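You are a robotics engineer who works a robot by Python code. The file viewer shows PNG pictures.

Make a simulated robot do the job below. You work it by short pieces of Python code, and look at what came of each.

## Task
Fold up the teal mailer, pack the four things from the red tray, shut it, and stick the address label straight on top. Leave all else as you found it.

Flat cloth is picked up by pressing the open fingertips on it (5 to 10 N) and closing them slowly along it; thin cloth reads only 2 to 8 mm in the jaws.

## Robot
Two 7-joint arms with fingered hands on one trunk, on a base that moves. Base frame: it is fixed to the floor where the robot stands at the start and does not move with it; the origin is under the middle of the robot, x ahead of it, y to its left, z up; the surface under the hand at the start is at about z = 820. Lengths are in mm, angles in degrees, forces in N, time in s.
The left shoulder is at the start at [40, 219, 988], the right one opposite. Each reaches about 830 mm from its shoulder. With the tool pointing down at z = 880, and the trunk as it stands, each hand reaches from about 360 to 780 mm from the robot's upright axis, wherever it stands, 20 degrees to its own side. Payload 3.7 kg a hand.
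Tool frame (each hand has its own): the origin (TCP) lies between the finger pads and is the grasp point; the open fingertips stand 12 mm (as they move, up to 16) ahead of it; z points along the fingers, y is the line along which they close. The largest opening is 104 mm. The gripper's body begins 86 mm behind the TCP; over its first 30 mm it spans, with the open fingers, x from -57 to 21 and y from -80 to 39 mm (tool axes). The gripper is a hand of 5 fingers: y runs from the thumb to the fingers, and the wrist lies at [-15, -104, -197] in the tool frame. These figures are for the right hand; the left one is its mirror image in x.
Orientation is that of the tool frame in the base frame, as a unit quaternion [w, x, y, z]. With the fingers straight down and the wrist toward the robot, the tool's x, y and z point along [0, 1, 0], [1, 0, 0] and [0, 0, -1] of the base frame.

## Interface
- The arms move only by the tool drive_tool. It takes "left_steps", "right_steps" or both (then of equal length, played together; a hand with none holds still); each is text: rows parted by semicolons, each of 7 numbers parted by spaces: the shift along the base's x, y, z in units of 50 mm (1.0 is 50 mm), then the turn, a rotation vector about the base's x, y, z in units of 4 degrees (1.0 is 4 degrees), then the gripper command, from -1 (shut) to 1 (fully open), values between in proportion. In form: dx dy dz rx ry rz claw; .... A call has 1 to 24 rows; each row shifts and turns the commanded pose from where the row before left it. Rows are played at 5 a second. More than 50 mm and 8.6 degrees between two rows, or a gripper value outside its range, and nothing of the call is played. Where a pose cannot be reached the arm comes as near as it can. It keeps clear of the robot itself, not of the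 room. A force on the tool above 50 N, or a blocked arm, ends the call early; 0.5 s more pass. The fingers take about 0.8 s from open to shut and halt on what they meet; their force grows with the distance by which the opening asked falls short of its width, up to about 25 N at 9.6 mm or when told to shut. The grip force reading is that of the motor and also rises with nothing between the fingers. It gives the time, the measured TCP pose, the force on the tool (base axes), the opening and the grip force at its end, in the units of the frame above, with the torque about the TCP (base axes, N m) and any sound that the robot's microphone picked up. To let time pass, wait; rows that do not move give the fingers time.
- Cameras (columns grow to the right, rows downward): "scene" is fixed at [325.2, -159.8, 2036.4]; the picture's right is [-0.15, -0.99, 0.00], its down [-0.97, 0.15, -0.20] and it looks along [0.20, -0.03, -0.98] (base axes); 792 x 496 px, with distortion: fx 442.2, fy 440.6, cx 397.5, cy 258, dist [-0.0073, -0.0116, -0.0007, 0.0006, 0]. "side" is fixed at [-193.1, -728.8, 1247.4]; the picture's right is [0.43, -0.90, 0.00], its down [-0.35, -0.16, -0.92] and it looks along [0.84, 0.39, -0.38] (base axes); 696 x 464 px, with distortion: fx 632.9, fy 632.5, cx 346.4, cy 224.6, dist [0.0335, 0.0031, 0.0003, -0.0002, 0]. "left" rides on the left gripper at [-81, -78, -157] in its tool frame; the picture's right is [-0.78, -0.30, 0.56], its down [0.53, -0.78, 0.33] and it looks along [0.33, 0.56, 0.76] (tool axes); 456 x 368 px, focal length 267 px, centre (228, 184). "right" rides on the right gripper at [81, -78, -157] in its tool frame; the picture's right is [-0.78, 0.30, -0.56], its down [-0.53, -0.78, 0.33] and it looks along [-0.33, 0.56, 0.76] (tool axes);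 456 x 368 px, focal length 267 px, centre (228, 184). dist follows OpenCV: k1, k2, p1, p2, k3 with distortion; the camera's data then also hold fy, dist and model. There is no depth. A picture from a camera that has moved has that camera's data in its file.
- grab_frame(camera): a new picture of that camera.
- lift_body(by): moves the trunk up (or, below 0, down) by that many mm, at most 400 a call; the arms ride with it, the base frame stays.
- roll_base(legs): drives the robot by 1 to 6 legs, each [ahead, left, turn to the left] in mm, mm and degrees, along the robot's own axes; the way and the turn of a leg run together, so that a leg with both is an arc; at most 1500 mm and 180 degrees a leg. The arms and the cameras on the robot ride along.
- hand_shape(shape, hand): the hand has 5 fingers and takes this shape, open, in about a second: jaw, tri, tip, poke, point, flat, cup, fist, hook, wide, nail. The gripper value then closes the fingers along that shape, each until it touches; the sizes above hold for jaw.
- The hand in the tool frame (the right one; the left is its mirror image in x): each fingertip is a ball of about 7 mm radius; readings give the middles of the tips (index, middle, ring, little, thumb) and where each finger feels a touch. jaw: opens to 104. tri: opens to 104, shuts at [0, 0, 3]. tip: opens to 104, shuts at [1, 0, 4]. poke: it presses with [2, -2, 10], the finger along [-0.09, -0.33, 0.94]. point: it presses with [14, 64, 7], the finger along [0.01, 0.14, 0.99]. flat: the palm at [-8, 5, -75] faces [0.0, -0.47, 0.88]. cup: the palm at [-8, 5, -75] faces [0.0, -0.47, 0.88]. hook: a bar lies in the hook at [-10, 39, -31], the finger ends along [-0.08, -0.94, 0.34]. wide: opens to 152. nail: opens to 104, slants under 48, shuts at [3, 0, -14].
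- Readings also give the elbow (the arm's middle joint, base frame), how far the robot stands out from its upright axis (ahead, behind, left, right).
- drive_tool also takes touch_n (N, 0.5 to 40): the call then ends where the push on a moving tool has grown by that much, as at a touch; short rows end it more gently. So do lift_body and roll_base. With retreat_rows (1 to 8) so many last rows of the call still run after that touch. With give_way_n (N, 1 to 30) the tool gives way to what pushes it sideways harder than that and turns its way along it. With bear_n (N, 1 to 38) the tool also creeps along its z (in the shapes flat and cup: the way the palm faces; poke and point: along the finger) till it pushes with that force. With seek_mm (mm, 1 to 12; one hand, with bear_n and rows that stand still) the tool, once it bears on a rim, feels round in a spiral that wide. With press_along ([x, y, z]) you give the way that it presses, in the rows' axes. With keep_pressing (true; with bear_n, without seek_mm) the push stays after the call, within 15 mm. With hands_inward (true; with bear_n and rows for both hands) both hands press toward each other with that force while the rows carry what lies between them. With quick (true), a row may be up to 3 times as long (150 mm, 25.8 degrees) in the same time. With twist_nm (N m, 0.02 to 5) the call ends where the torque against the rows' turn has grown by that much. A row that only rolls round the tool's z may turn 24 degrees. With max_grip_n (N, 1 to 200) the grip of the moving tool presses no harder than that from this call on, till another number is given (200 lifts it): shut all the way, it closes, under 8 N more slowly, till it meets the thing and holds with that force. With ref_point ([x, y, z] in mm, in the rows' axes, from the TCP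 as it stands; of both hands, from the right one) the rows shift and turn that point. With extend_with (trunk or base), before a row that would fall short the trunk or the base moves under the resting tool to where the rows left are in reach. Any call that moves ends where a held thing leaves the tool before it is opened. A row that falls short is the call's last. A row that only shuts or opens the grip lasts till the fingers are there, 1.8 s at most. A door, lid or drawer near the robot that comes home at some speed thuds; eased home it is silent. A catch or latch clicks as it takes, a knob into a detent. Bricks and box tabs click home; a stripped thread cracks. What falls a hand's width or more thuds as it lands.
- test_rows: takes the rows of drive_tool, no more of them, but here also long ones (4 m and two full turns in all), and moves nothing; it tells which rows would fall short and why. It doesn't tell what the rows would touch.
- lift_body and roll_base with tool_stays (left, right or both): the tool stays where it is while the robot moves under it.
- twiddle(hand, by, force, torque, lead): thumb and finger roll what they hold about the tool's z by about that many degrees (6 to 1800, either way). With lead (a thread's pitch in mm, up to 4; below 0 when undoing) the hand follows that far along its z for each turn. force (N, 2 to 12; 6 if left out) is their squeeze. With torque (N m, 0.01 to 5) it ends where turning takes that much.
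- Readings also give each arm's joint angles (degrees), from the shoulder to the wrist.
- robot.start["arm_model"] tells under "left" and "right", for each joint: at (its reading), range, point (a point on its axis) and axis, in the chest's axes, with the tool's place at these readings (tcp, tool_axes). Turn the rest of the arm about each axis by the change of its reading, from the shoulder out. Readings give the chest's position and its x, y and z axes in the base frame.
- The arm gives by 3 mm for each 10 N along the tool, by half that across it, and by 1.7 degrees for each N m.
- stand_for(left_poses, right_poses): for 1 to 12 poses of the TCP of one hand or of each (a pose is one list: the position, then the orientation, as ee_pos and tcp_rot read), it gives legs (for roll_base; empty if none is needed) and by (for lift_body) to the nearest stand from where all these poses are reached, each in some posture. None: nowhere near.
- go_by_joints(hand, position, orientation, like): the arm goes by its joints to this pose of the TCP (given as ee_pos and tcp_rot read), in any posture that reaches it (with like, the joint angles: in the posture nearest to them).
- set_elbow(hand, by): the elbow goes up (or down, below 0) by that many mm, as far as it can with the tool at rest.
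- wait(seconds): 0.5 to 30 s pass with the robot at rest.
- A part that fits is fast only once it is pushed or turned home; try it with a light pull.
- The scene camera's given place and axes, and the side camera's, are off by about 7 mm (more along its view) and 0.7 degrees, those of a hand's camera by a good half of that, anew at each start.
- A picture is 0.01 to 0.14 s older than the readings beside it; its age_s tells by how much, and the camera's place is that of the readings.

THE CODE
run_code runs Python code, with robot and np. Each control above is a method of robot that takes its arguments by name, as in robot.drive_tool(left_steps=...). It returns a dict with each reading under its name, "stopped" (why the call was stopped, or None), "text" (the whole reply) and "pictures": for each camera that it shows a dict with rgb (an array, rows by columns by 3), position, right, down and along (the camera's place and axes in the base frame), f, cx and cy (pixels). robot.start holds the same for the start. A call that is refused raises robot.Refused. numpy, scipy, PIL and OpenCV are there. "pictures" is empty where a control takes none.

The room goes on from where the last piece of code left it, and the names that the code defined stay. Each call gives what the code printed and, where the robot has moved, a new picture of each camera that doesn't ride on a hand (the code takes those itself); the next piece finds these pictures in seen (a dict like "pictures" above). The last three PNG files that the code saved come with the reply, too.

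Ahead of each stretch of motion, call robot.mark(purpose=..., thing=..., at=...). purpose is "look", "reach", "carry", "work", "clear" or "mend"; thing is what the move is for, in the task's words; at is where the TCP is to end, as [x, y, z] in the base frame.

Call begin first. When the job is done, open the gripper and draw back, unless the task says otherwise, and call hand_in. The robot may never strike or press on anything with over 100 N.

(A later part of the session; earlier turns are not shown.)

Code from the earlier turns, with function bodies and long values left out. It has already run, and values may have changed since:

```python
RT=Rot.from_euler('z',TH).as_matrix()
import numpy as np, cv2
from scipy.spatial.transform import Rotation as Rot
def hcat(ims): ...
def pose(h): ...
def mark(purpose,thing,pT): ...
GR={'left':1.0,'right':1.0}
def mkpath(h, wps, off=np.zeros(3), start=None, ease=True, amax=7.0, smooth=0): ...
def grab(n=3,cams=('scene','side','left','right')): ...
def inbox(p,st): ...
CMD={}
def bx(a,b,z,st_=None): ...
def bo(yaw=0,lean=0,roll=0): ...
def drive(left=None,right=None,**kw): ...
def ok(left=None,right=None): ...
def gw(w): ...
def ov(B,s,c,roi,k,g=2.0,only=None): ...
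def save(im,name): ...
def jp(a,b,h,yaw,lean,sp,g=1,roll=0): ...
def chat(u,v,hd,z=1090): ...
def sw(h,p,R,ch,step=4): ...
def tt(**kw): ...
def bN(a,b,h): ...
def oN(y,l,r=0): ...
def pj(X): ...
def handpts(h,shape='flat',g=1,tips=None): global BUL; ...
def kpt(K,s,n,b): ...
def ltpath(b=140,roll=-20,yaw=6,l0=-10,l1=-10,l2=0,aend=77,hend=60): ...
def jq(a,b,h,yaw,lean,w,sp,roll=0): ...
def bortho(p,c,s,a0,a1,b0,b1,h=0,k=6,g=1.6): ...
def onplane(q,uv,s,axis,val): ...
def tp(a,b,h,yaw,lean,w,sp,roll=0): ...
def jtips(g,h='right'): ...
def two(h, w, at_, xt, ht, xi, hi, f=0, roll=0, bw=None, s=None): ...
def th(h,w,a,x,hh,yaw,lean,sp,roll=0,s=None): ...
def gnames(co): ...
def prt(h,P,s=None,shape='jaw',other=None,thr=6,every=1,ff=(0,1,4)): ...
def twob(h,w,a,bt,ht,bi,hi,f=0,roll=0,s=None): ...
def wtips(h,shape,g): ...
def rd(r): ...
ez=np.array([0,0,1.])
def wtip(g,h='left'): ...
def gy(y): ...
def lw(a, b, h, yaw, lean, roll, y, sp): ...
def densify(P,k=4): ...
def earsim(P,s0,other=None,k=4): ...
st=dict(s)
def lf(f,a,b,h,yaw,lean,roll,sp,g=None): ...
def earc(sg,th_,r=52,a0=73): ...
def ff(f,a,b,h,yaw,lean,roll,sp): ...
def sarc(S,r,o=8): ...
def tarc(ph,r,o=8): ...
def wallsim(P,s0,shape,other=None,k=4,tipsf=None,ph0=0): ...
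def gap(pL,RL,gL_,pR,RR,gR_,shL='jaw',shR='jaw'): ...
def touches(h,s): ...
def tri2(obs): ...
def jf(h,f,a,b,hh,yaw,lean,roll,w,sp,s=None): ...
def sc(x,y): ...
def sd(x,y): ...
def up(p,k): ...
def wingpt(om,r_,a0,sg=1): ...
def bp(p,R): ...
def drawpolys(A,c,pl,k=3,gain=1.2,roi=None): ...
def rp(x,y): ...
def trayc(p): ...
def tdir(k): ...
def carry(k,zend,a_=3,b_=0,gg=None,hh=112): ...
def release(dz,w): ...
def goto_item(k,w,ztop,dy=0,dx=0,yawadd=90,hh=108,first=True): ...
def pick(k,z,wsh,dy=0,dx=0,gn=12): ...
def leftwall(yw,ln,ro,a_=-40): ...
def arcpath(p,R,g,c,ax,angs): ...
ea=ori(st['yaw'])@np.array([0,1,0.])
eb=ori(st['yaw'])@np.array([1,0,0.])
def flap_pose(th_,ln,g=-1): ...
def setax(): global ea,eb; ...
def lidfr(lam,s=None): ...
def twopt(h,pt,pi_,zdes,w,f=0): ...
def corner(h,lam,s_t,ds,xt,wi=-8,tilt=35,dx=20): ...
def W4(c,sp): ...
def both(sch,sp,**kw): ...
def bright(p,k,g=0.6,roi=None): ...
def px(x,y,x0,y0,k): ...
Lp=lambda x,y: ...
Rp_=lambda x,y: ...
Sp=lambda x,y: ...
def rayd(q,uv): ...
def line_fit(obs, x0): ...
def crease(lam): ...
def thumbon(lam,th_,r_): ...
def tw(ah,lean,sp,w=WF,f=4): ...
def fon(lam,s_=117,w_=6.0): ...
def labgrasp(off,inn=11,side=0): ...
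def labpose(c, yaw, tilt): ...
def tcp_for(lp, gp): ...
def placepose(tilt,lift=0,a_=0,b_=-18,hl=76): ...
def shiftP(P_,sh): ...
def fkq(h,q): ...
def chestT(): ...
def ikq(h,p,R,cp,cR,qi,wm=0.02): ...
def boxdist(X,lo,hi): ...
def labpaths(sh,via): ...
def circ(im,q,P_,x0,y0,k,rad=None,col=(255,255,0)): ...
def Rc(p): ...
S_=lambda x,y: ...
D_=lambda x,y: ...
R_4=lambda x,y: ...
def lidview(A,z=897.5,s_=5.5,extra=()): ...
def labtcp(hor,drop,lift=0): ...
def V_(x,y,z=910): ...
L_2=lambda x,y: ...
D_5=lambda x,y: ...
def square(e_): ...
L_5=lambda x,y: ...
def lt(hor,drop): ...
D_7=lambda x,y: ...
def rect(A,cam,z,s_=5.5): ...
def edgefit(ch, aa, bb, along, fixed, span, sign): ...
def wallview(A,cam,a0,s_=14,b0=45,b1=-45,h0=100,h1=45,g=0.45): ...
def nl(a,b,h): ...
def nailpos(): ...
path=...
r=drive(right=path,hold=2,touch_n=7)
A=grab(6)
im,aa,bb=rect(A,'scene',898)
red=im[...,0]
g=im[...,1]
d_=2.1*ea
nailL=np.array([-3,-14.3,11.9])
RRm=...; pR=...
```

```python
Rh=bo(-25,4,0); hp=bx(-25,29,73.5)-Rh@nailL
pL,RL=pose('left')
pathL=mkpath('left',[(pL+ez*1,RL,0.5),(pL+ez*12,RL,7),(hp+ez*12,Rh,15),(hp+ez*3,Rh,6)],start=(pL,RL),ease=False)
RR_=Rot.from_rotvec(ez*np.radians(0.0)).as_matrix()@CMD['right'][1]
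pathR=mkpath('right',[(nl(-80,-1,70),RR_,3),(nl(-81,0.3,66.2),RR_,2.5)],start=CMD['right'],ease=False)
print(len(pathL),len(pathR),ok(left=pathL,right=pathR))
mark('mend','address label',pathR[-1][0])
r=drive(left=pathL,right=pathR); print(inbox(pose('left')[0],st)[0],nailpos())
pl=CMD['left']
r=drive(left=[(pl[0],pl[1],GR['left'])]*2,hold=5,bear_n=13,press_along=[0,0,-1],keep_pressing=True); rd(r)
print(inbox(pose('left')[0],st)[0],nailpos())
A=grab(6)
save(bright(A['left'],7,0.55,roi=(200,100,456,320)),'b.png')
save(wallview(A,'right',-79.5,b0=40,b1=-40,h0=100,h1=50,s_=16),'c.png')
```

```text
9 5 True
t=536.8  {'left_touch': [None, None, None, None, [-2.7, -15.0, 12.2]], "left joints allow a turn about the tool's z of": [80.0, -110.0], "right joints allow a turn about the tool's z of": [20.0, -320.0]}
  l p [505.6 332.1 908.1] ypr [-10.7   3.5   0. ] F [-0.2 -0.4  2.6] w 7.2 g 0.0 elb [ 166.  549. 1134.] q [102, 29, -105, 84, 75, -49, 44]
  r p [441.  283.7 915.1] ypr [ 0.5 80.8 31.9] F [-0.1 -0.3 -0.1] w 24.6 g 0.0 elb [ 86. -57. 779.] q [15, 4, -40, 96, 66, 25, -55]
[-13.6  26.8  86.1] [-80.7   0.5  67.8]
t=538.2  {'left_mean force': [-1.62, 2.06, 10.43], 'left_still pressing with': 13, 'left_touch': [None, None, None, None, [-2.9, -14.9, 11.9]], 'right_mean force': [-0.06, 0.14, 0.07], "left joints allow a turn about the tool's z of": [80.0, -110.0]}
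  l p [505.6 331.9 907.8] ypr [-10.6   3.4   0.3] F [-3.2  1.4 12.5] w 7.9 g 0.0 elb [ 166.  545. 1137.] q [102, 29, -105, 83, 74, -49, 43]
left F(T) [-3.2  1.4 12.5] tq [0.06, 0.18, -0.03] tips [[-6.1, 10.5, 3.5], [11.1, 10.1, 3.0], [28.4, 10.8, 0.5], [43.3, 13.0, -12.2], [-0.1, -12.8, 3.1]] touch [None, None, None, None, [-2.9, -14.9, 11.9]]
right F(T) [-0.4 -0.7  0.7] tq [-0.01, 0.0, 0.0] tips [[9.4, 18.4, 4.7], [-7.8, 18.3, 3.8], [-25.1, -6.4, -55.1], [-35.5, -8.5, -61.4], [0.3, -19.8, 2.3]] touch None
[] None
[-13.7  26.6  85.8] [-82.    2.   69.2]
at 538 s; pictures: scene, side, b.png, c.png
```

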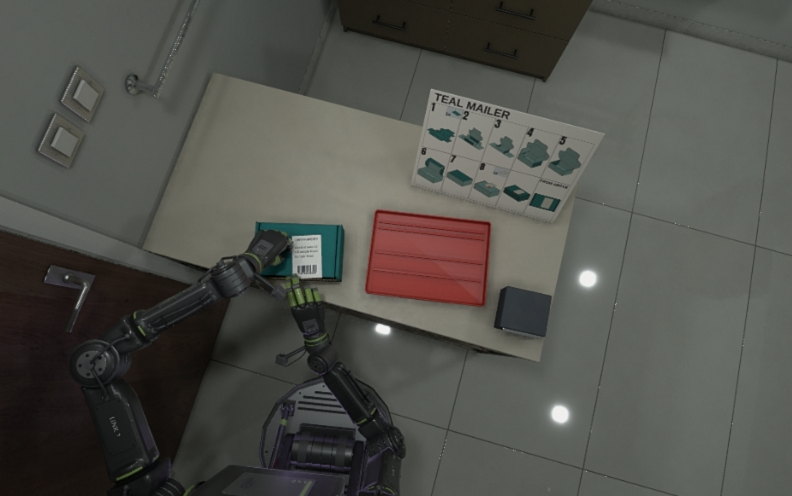

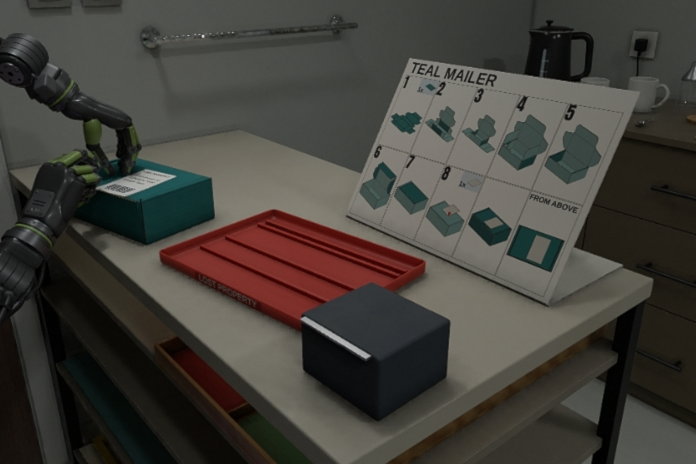

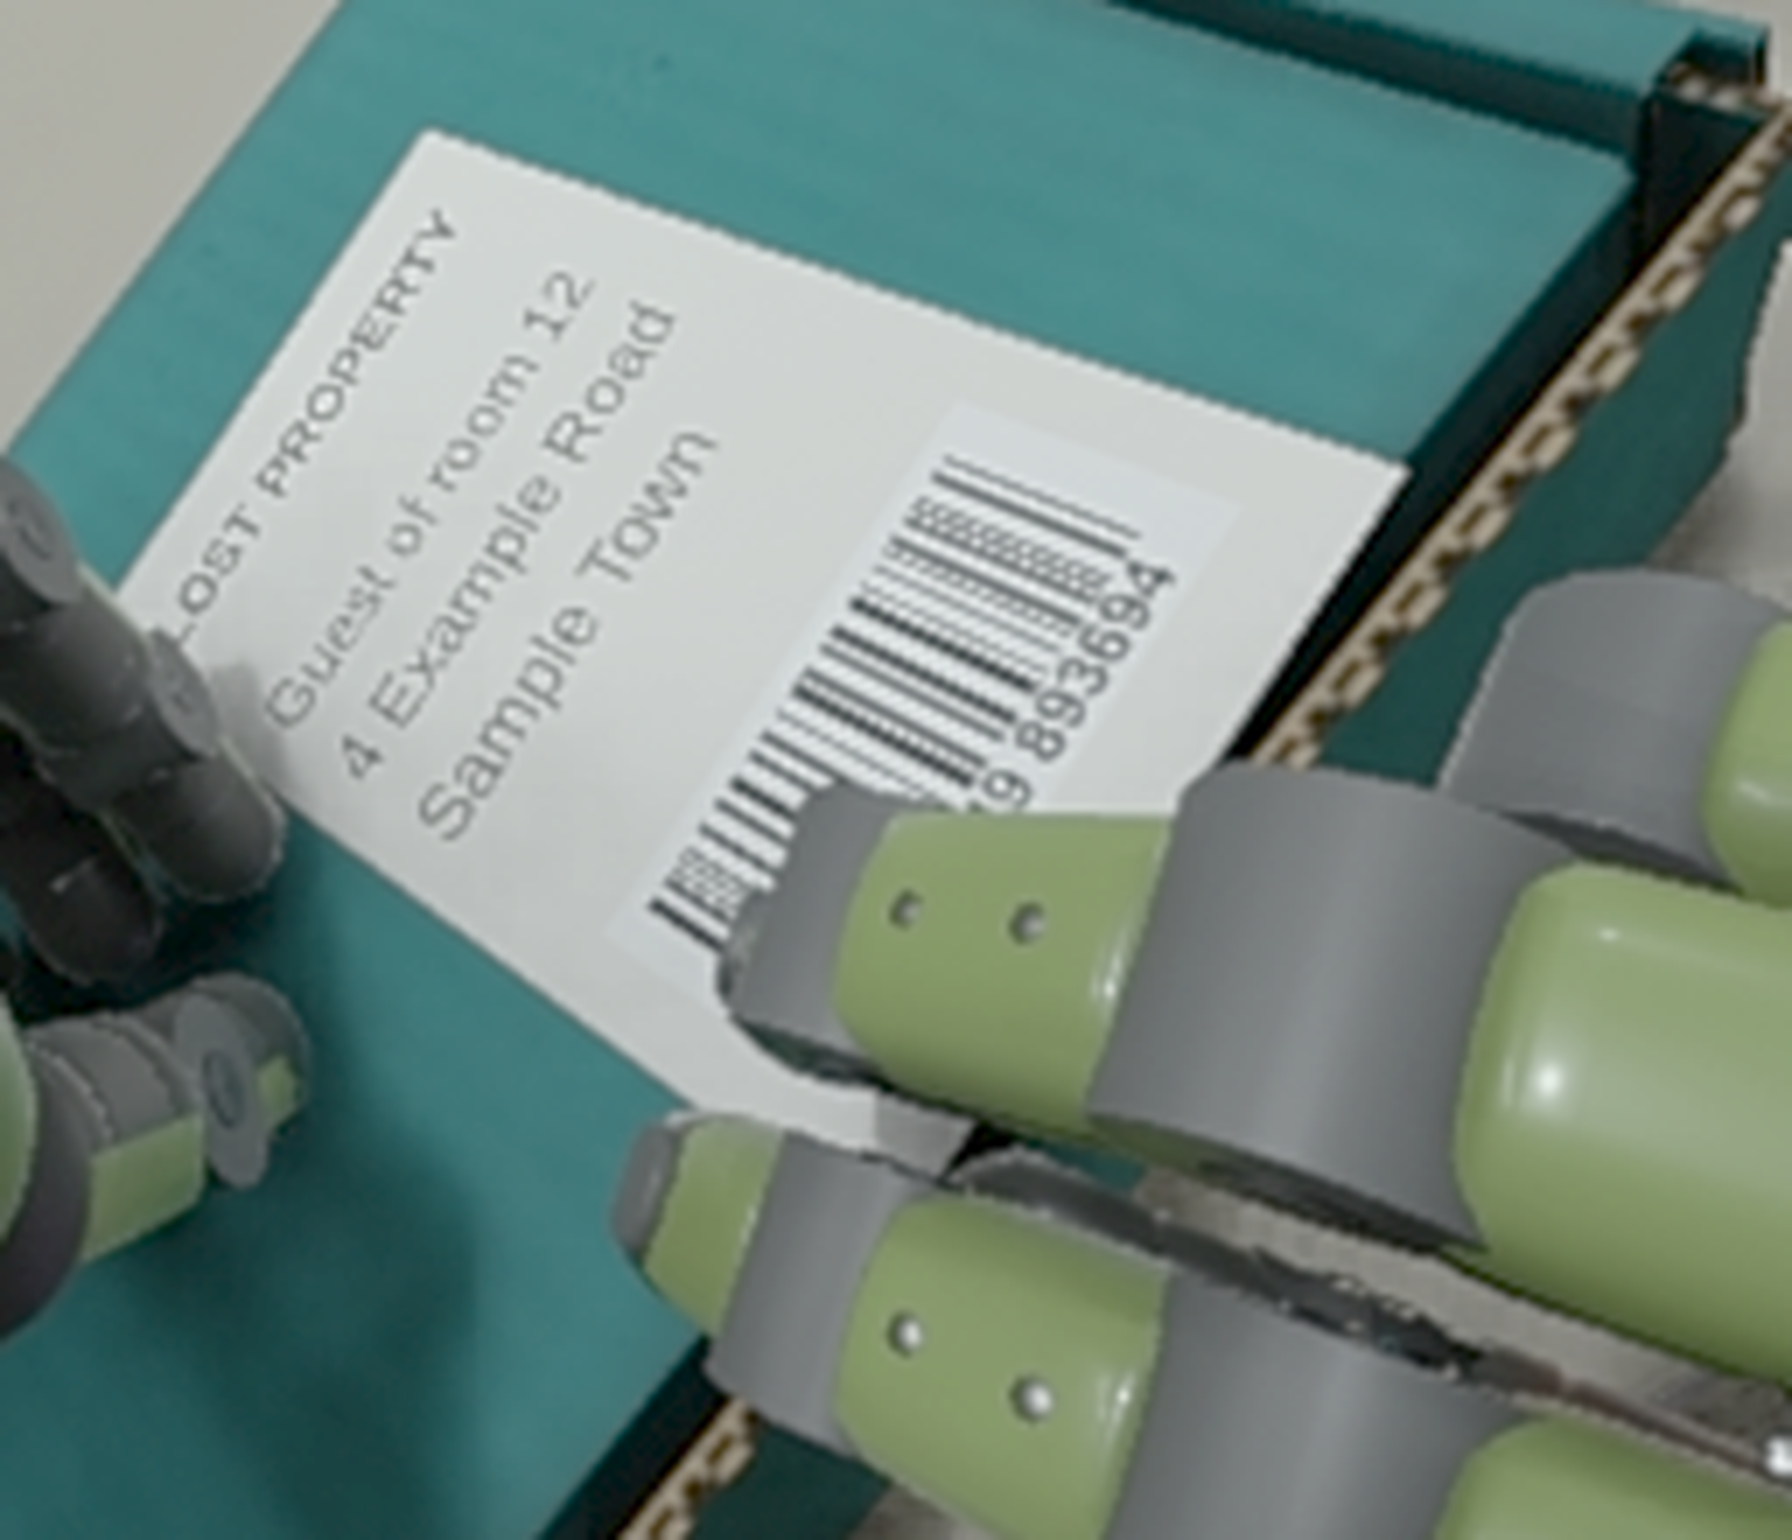

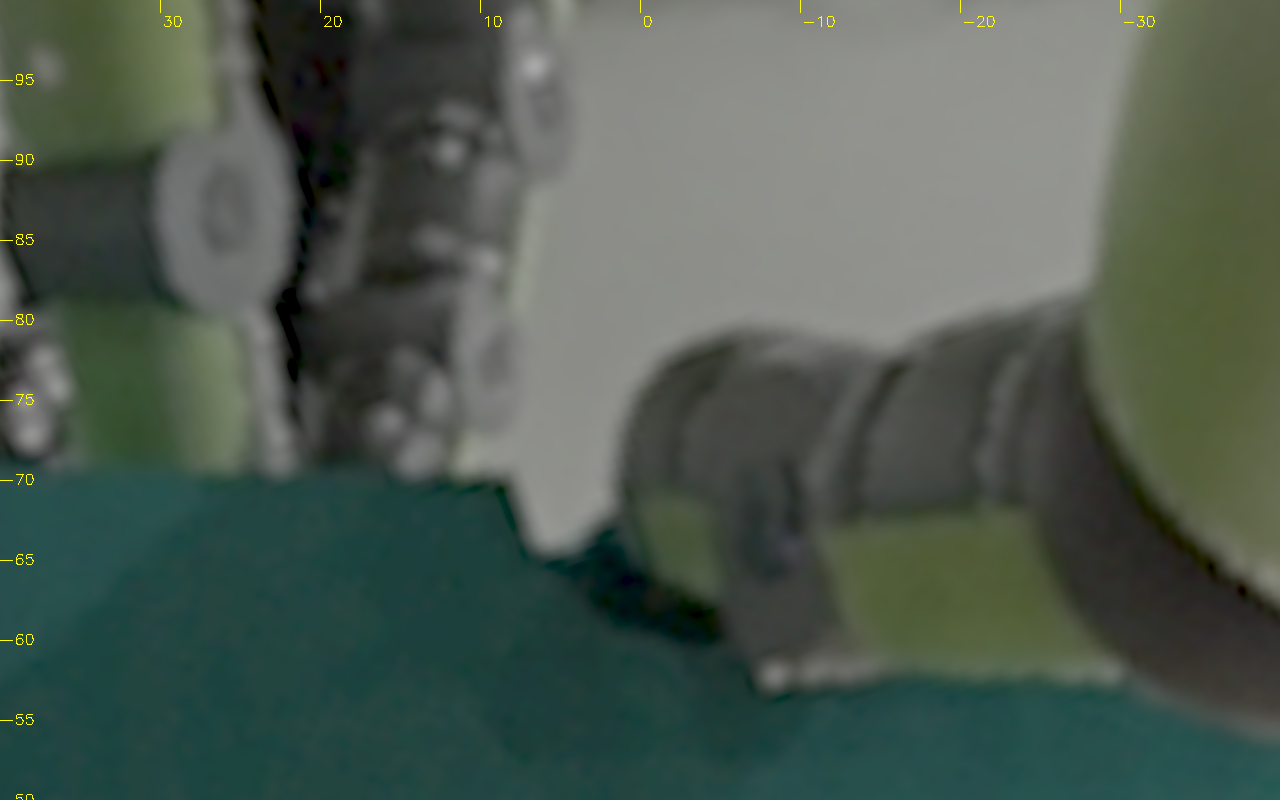

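```python
im,aa,bb=rect(A,'scene',898); red=im[...,0]
print('lid far',edgefit(red,aa,bb,'b',70.5,(-95,30),1),'label far',edgefit(red,aa,bb,'b',39,(-56,5),-1),'right',edgefit(red,aa,bb,'a',-65,(-45,35),1))
pR,RRm=CMD['right']
path=mkpath('right',[(pR-ez*2.5+eb*0.7,RRm,2.5),(pR-ez*2.5+eb*0.7+ea*8,RRm,1.0)],start=CMD['right'],ease=False)
mark('mend','address label',path[-1][0])
r=drive(right=path,touch_n=2.5); rd(r); print(nailpos())
pR,RRm=pose('right')
r=drive(right=[(pR,RRm,GR['right'])]*2,hold=5,bear_n=7,press_along=[float(x) for x in RT@ea]); rd(r); print(nailpos(),r.get('right_mean force'))
A=grab(6)
im,aa,bb=rect(A,'scene',898); red=im[...,0]
print('lid far',edgefit(red,aa,bb,'b',70.5,(-95,30),1),'label far',edgefit(red,aa,bb,'b',39,(-56,5),-1),'right',edgefit(red,aa,bb,'a',-65,(-45,35),1))
save(bright(A['left'],7,0.55,roi=(200,100,456,320)),'b.png')
save(wallview(A,'right',-79.5,b0=40,b1=-40,h0=100,h1=50,s_=16),'c.png')
```

```text
lid far (68.3, -1.02, 0.43) label far (36.6, 4.98, 0.35) right (-65.1, 4.79, 0.3)
t=540.1 STOP: stopped in row 7 (right hand): the force on the tool changed by as much as was asked; the commanded pose now lies on the row's line, as far along as the tool got {'left_still pressing with': 13, 'left_touch': [None, None, None, None, [-3.4, -14.9, 11.3]], 'right_touch': [None, None, None, None, [-2.3, -19.6, 8.2]], "right joints allow a turn about the tool's z of": [20.0, -320.0], 'stopped in row 7 (right hand)': "the force on the tool changed by as much as was asked; the commanded pose now lies on the row's line, as far along as the tool got"}
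  r p [444.  284.2 912.5] ypr [ 0.2 80.7 32.2] F [-2.4 -0.9  0. ] w 24.6 g 0.1 elb [ 91. -57. 782.] q [16, 4, -40, 95, 65, 26, -54]
left F(T) [-3.2  1.3 12.5] tq [0.12, 0.17, -0.05] tips [[-6.1, 10.5, 3.5], [11.1, 10.1, 3.0], [28.4, 10.8, 0.5], [43.3, 13.0, -12.2], [-0.1, -11.8, 2.8]] touch [None, None, None, None, [-3.4, -14.9, 11.3]]
right F(T) [-2.4 -0.9  0. ] tq [-0.02, 0.03, -0.01] tips [[9.4, 18.4, 4.7], [-7.8, 18.3, 3.8], [-25.1, -6.4, -55.1], [-35.5, -8.5, -61.4], [0.3, -19.8, 2.3]] touch [None, None, None, None, [-2.3, -19.6, 8.2]]
[] stopped in row 7 (right hand): the force on the tool changed by as much as was asked; the commanded pose now lies on the row's line, as far along as the tool got
[-77.7   0.3  65.2]
t=541.8  {'left_mean force': [-0.46, 2.86, 12.12], 'left_still pressing with': 13, 'left_touch': [None, None, None, None, [-4.3, -13.0, 12.4]], 'right_mean force': [-4.5, 0.3, 0.21], 'right_touch': [None, None, None, None, [-2.5, -19.4, 6.5]], "right joints allow a turn about the tool's z of": [20.0, -320.0]}
  r p [444.1 286.3 912.1] ypr [ 0.1 80.7 32.1] F [-4.9 -2.7  0.7] w 23.6 g 0.0 elb [ 93. -58. 784.] q [16, 4, -40, 94, 65, 26, -54]
left F(T) [-1.   2.5 13.4] tq [0.11, 0.12, -0.05] tips [[-6.1, 10.5, 3.5], [11.1, 10.1, 3.0], [28.4, 10.8, 0.5], [43.3, 13.0, -12.2], [-0.1, -10.2, 1.7]] touch [None, None, None, None, [-4.3, -13.0, 12.4]]
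right F(T) [-4.9 -2.7  0.7] tq [-0.04, 0.1, 0.0] tips [[9.4, 18.4, 4.7], [-7.8, 18.3, 3.8], [-25.1, -6.4, -55.1], [-35.5, -8.5, -61.4], [0.3, -19.8, 2.3]] touch [None, None, None, None, [-2.5, -19.4, 6.5]]
[] None
[-77.1   2.2  64.8] [-4.5, 0.3, 0.21]
lid far (70.2, -0.56, 0.43) label far (38.7, 4.71, 0.41) right (-65.8, 5.56, 0.24)
at 542 s; pictures: scene, side, b.png, c.png
```

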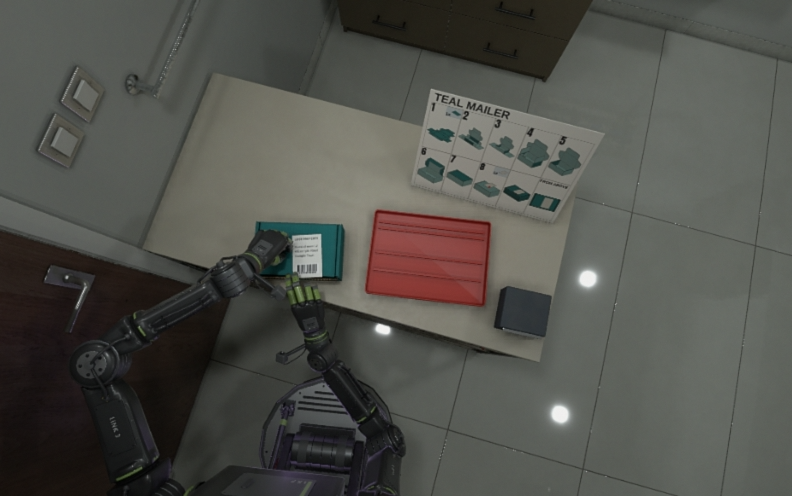

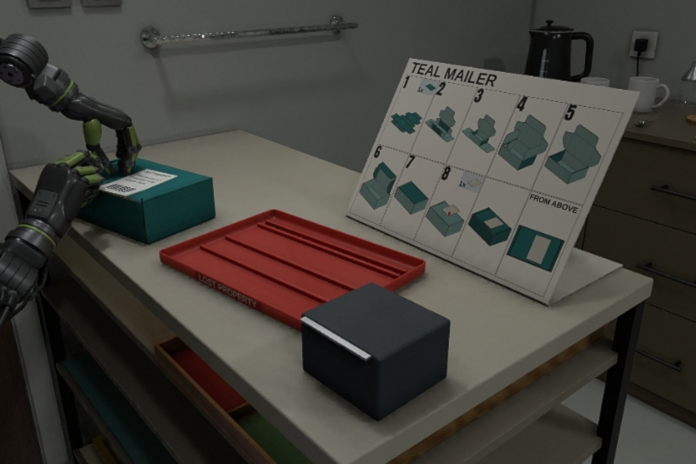

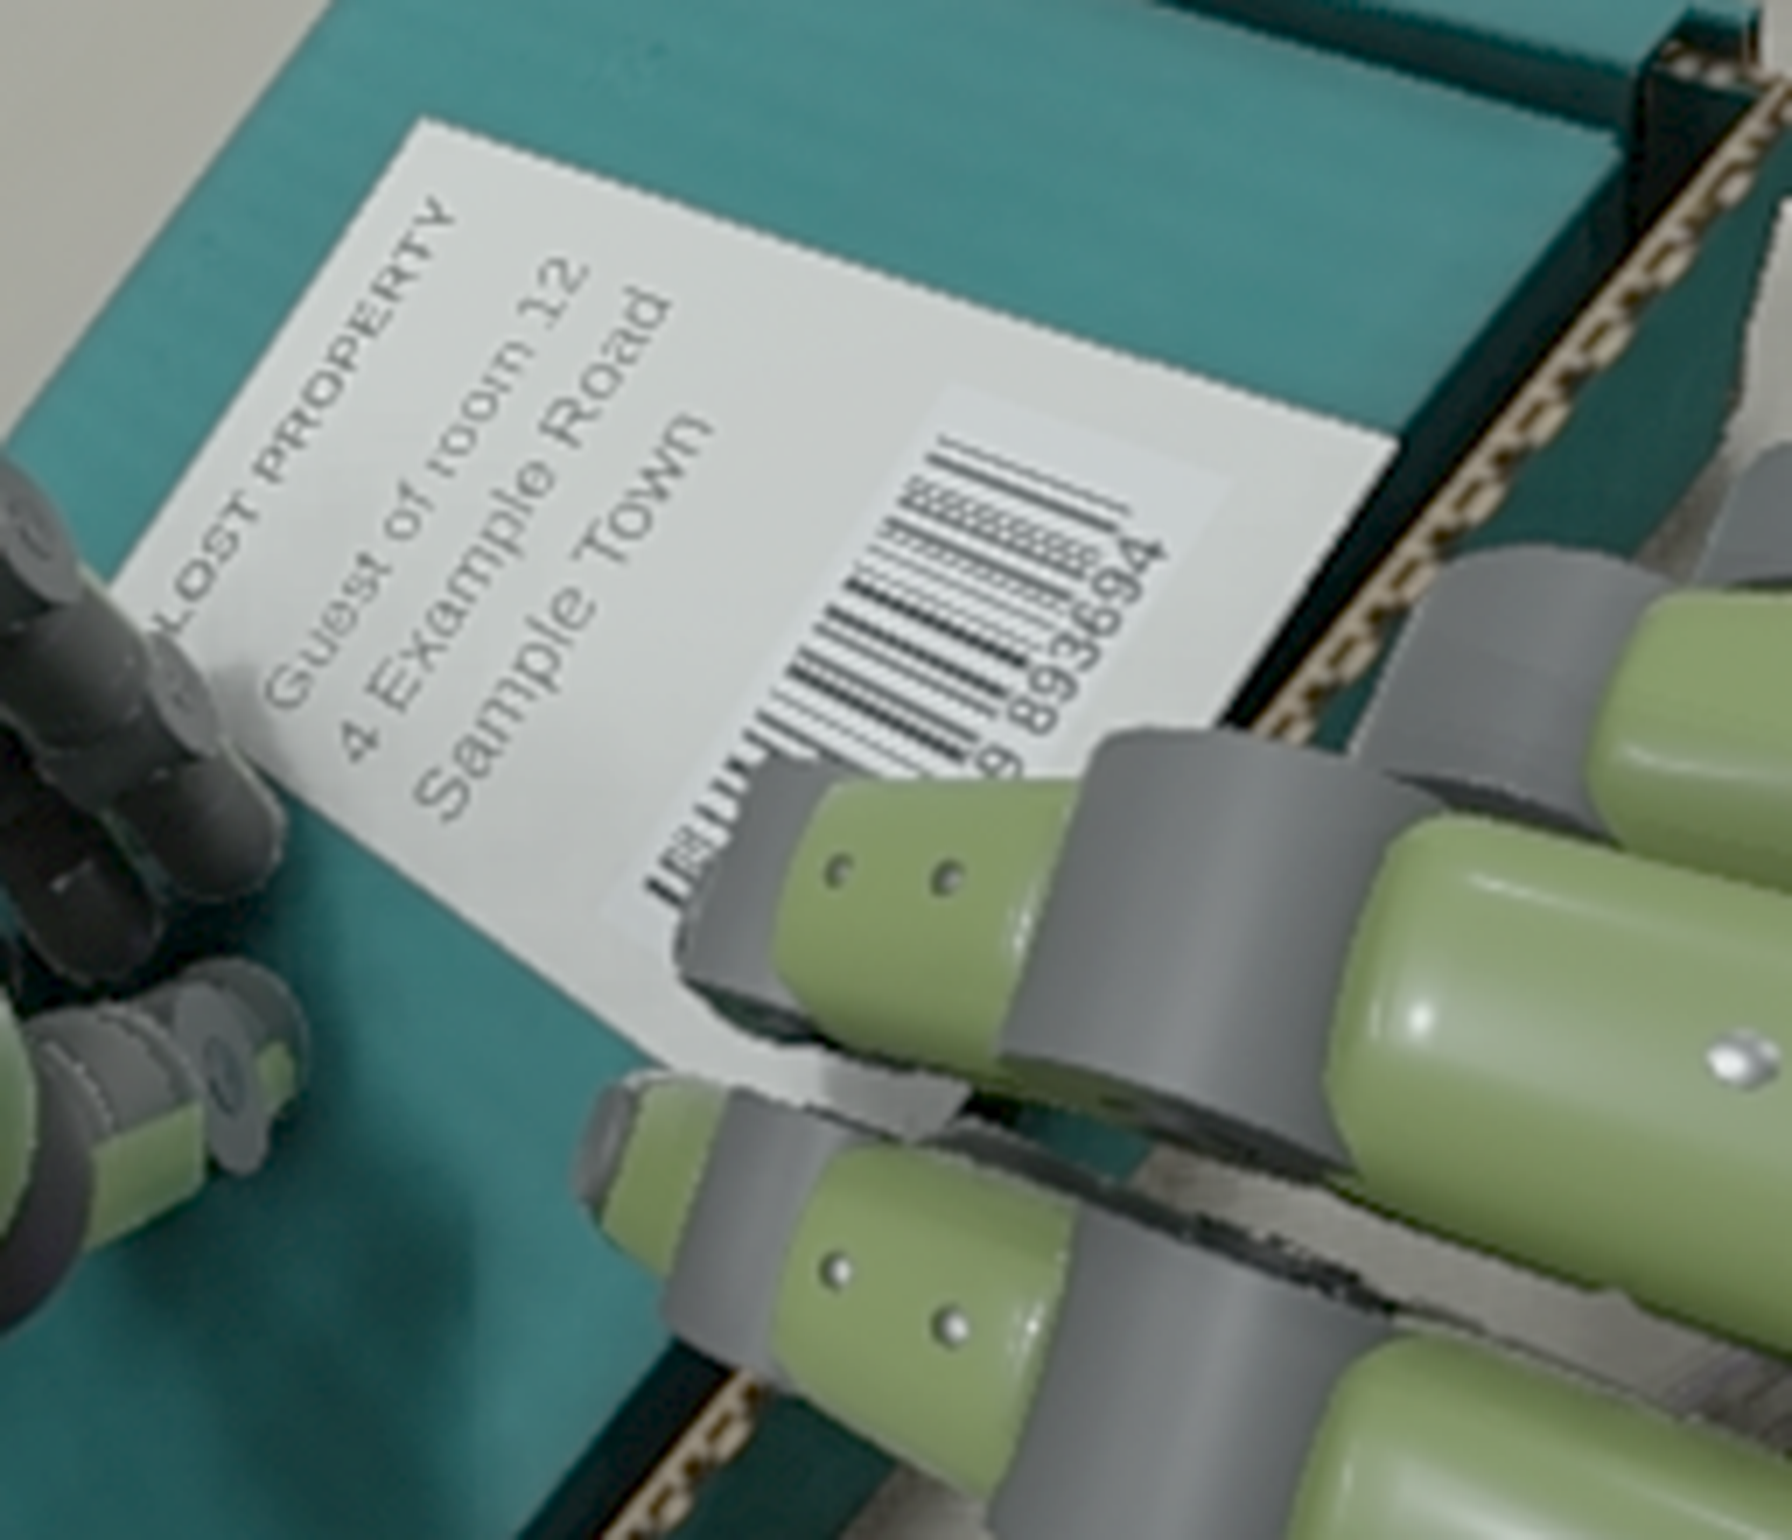

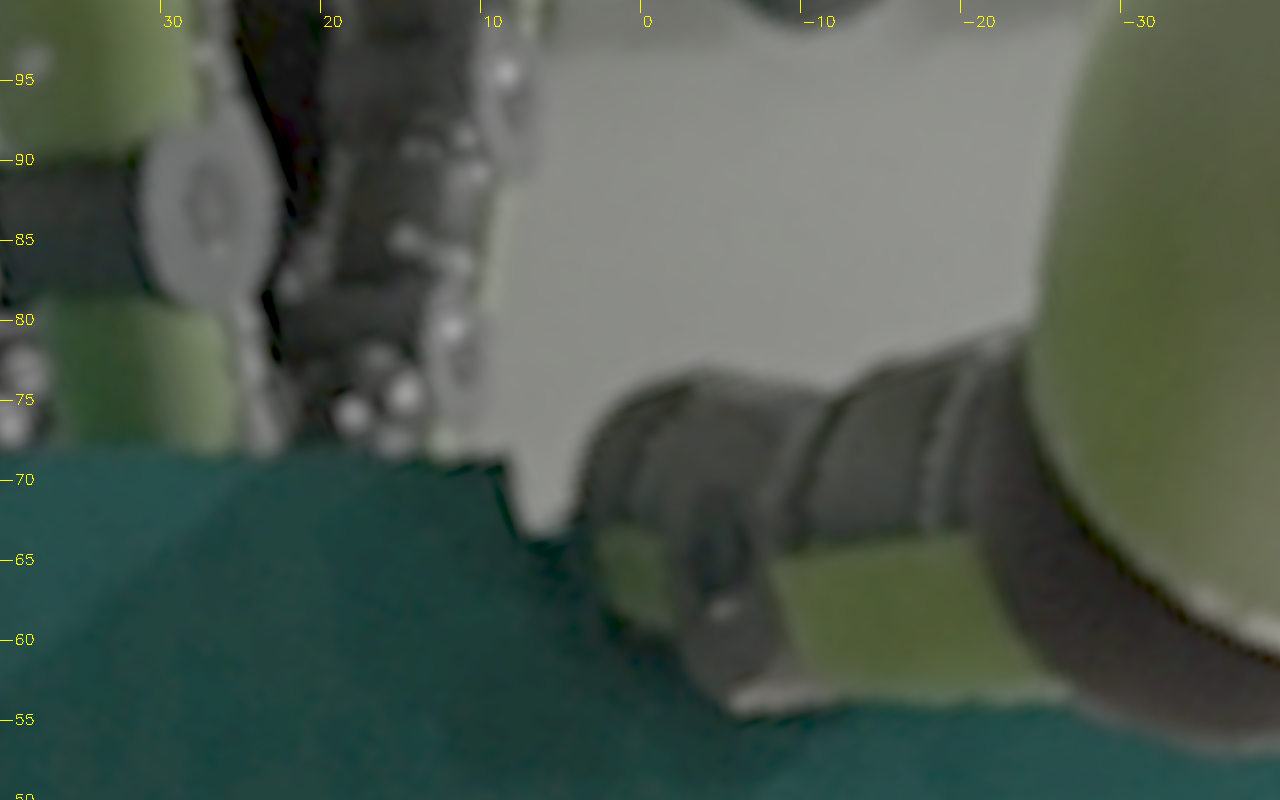

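```python
pR,RRm=pose('right')
path=mkpath('right',[(pR+ez*8,RRm,1.0)],start=(pR,RRm),ease=False)
mark('mend','address label',path[-1][0])
r=drive(right=path,hold=2,bear_n=7,press_along=[float(x) for x in RT@ea]); rd(r); print(nailpos(),r.get('right_mean force'),r.get('left_mean force'))
A=grab(6)
im,aa,bb=rect(A,'scene',898); red=im[...,0]
print('lid far',edgefit(red,aa,bb,'b',70.5,(-95,30),1),'label far',edgefit(red,aa,bb,'b',39,(-56,5),-1),'right',edgefit(red,aa,bb,'a',-65,(-45,35),1))
save(bright(A['left'],7,0.55,roi=(200,100,456,320)),'b.png')
save(hcat([wallview(A,'right',-79.5,b0=40,b1=-40,h0=100,h1=50,s_=12),bright(A['side'],600/55,0.6,roi=(85,160,175,215))]),'c.png')
```

```text
t=544.3  {'left_mean force': [1.6, 1.19, 13.45], 'left_still pressing with': 13, 'left_touch': [None, None, None, None, [-2.7, -13.3, 12.6]], 'right_mean force': [-4.06, -0.09, -0.47], 'right_touch': [None, None, None, None, [-3.9, -11.8, 3.7]], "right joints allow a turn about the tool's z of": [20.0, -320.0]}
  r p [448.9 286.6 920.9] ypr [-0.2 80.8 32.5] F [-3.3 -1.7  0.1] w 23.3 g 0.1 elb [ 93. -52. 783.] q [17, 3, -39, 95, 66, 24, -55]
left F(T) [ 0.2  1.4 14. ] tq [0.08, 0.13, -0.03] tips [[-6.1, 10.5, 3.5], [11.1, 10.1, 3.0], [28.4, 10.8, 0.5], [43.3, 13.0, -12.2], [-0.2, -10.7, 3.5]] touch [None, None, None, None, [-2.7, -13.3, 12.6]]
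right F(T) [-3.3 -1.7  0.1] tq [0.02, 0.06, 0.01] tips [[9.4, 18.4, 4.7], [-7.8, 18.3, 3.8], [-25.1, -6.4, -55.1], [-35.5, -8.5, -61.4], [-0.8, -18.3, 2.9]] touch [None, None, None, None, [-3.9, -11.8, 3.7]]
[] None
[-71.3   0.5  74.9] [-4.06, -0.09, -0.47] [1.6, 1.19, 13.45]
lid far (70.8, -0.7, 0.45) label far (39.1, 4.98, 0.38) right (-65.9, 5.58, 0.25)
at 544 s; pictures: scene, side, b.png, c.png
```

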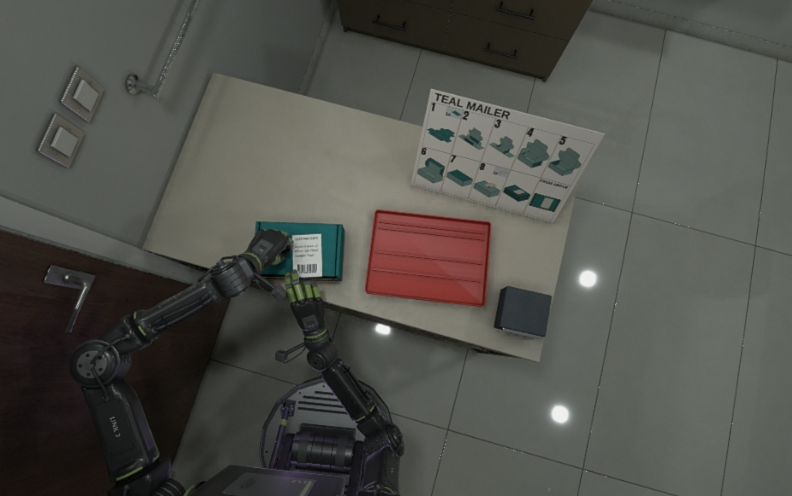

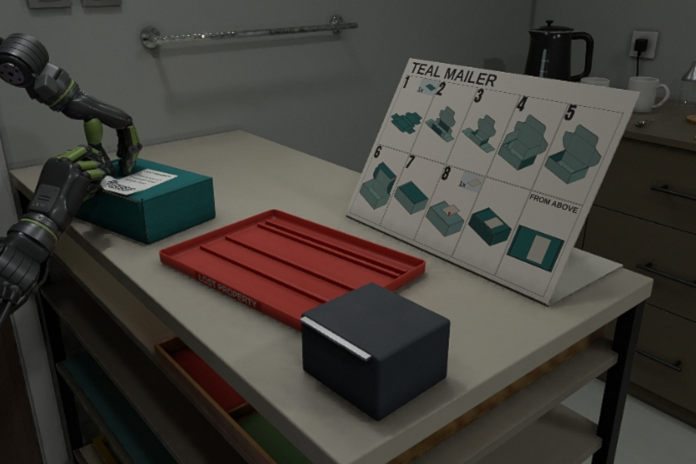

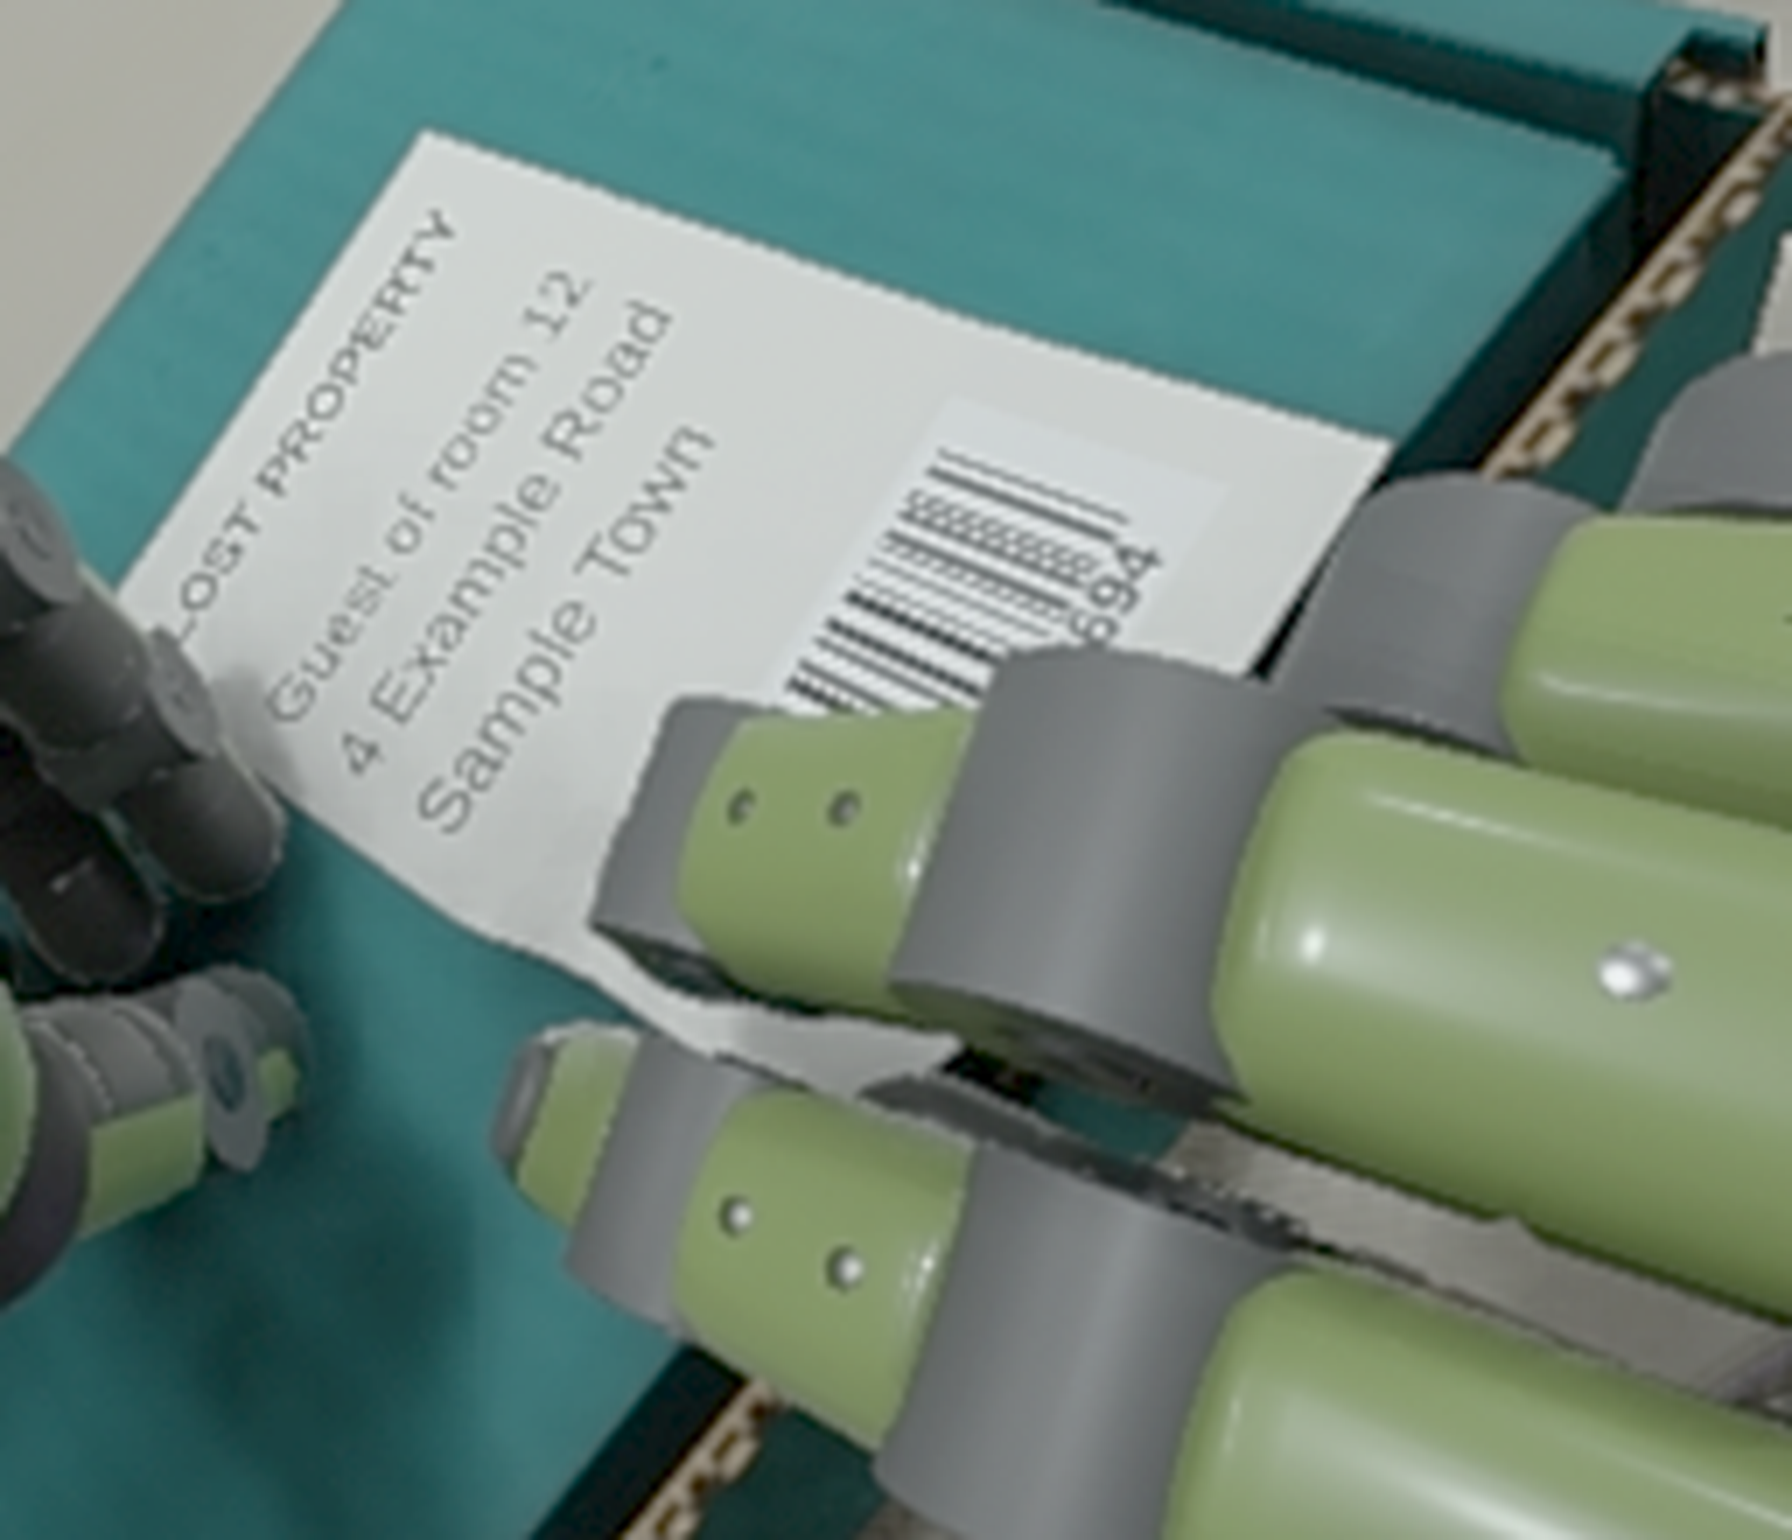

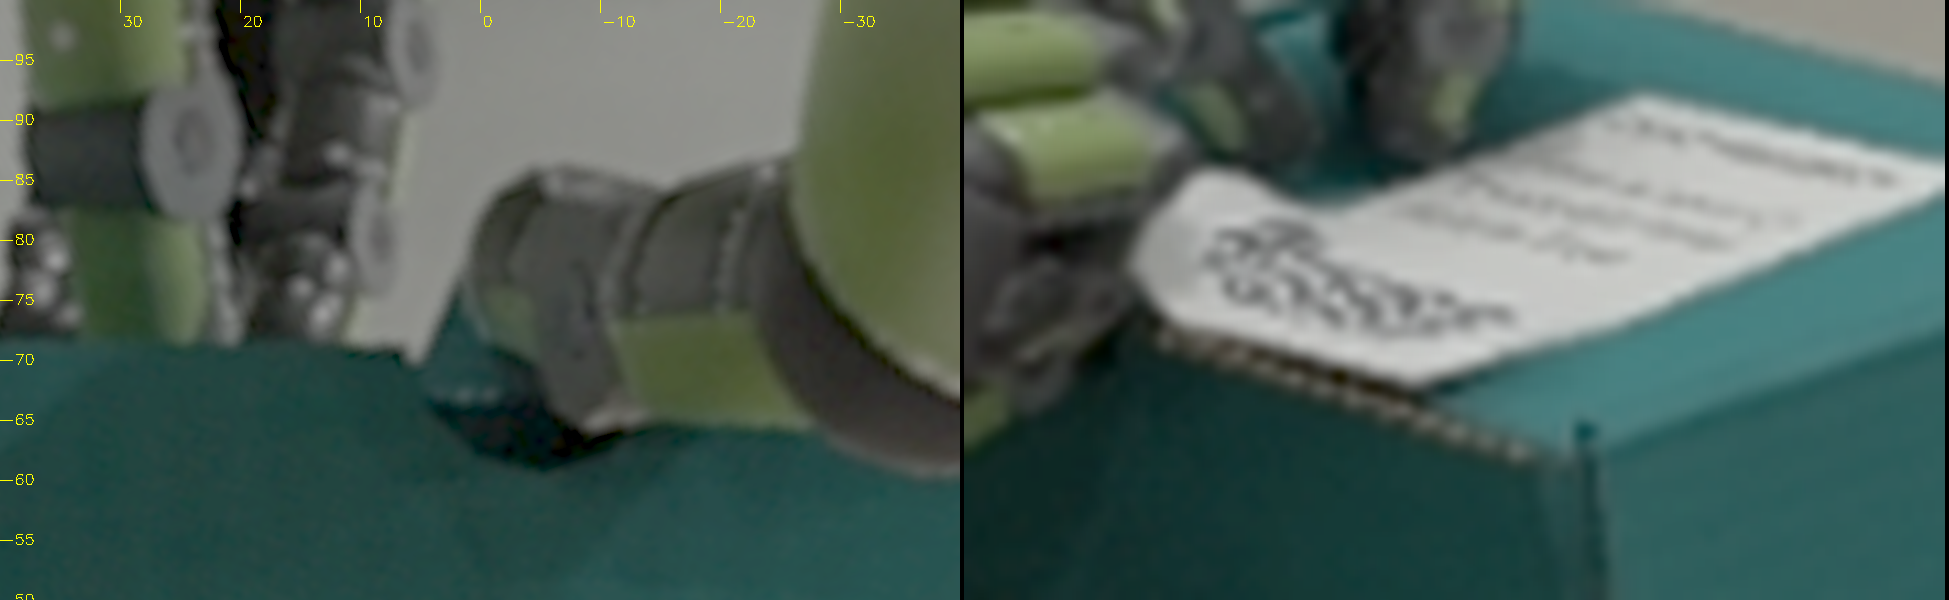

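```python
pR,RRm=pose('right'); print(inbox(pR,st)[0])
path=mkpath('right',[(pR+ea*7+ez*2.5-eb*1.5,RRm,1.2)],start=(pR,RRm),ease=False)
mark('mend','address label',path[-1][0])
r=drive(right=path,hold=2,touch_n=6); rd(r); print(nailpos(),r.get('right_mean force'),r.get('left_mean force'))
A=grab(6)
im,aa,bb=rect(A,'scene',898); red=im[...,0]
print('lid far',edgefit(red,aa,bb,'b',70.5,(-95,30),1),'label far',edgefit(red,aa,bb,'b',39,(-56,5),-1),'right',edgefit(red,aa,bb,'a',-65,(-45,35),1))
save(bright(A['left'],7,0.55,roi=(200,100,456,320)),'b.png')
save(hcat([wallview(A,'right',-75,b0=40,b1=-40,h0=110,h1=60,s_=12),bright(A['side'],600/55,0.6,roi=(85,160,175,215))]),'c.png')
```

```text
[-79.7  -3.6  98.9]
t=546.3  {'left_mean force': [1.89, 0.48, 13.67], 'left_still pressing with': 13, 'left_touch': [None, None, None, None, [-3.7, -15.6, 12.7]], 'right_mean force': [-1.2, 1.4, 0.45], 'right_touch': [None, None, None, None, [-6.9, -28.3, -8.5]], "right joints allow a turn about the tool's z of": [20.0, -320.0]}
  r p [459.5 287.1 922.8] ypr [-0.2 80.8 32.5] F [-1.9  1.5  0.3] w 25.6 g 0.1 elb [ 98. -51. 788.] q [18, 3, -39, 94, 66, 24, -55]
left F(T) [ 1.3  1.9 13.6] tq [0.11, 0.14, -0.02] tips [[-6.1, 10.5, 3.5], [11.1, 10.1, 3.0], [28.4, 10.8, 0.5], [43.3, 13.0, -12.2], [0.7, -12.3, 3.0]] touch [None, None, None, None, [-3.7, -15.6, 12.7]]
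right F(T) [-1.9  1.5  0.3] tq [0.02, 0.05, -0.02] tips [[9.4, 18.4, 4.7], [-7.8, 18.3, 3.8], [-25.1, -6.4, -55.1], [-35.5, -8.5, -61.4], [0.0, -20.4, 2.4]] touch [None, None, None, None, [-6.9, -28.3, -8.5]]
[] None
[-61.8  -0.9  74.9] [-1.2, 1.4, 0.45] [1.89, 0.48, 13.67]
lid far (70.7, -0.68, 0.45) label far (39.1, 4.91, 0.33) right (-66.0, 5.54, 0.28)
at 546 s; pictures: scene, side, b.png, c.png
```

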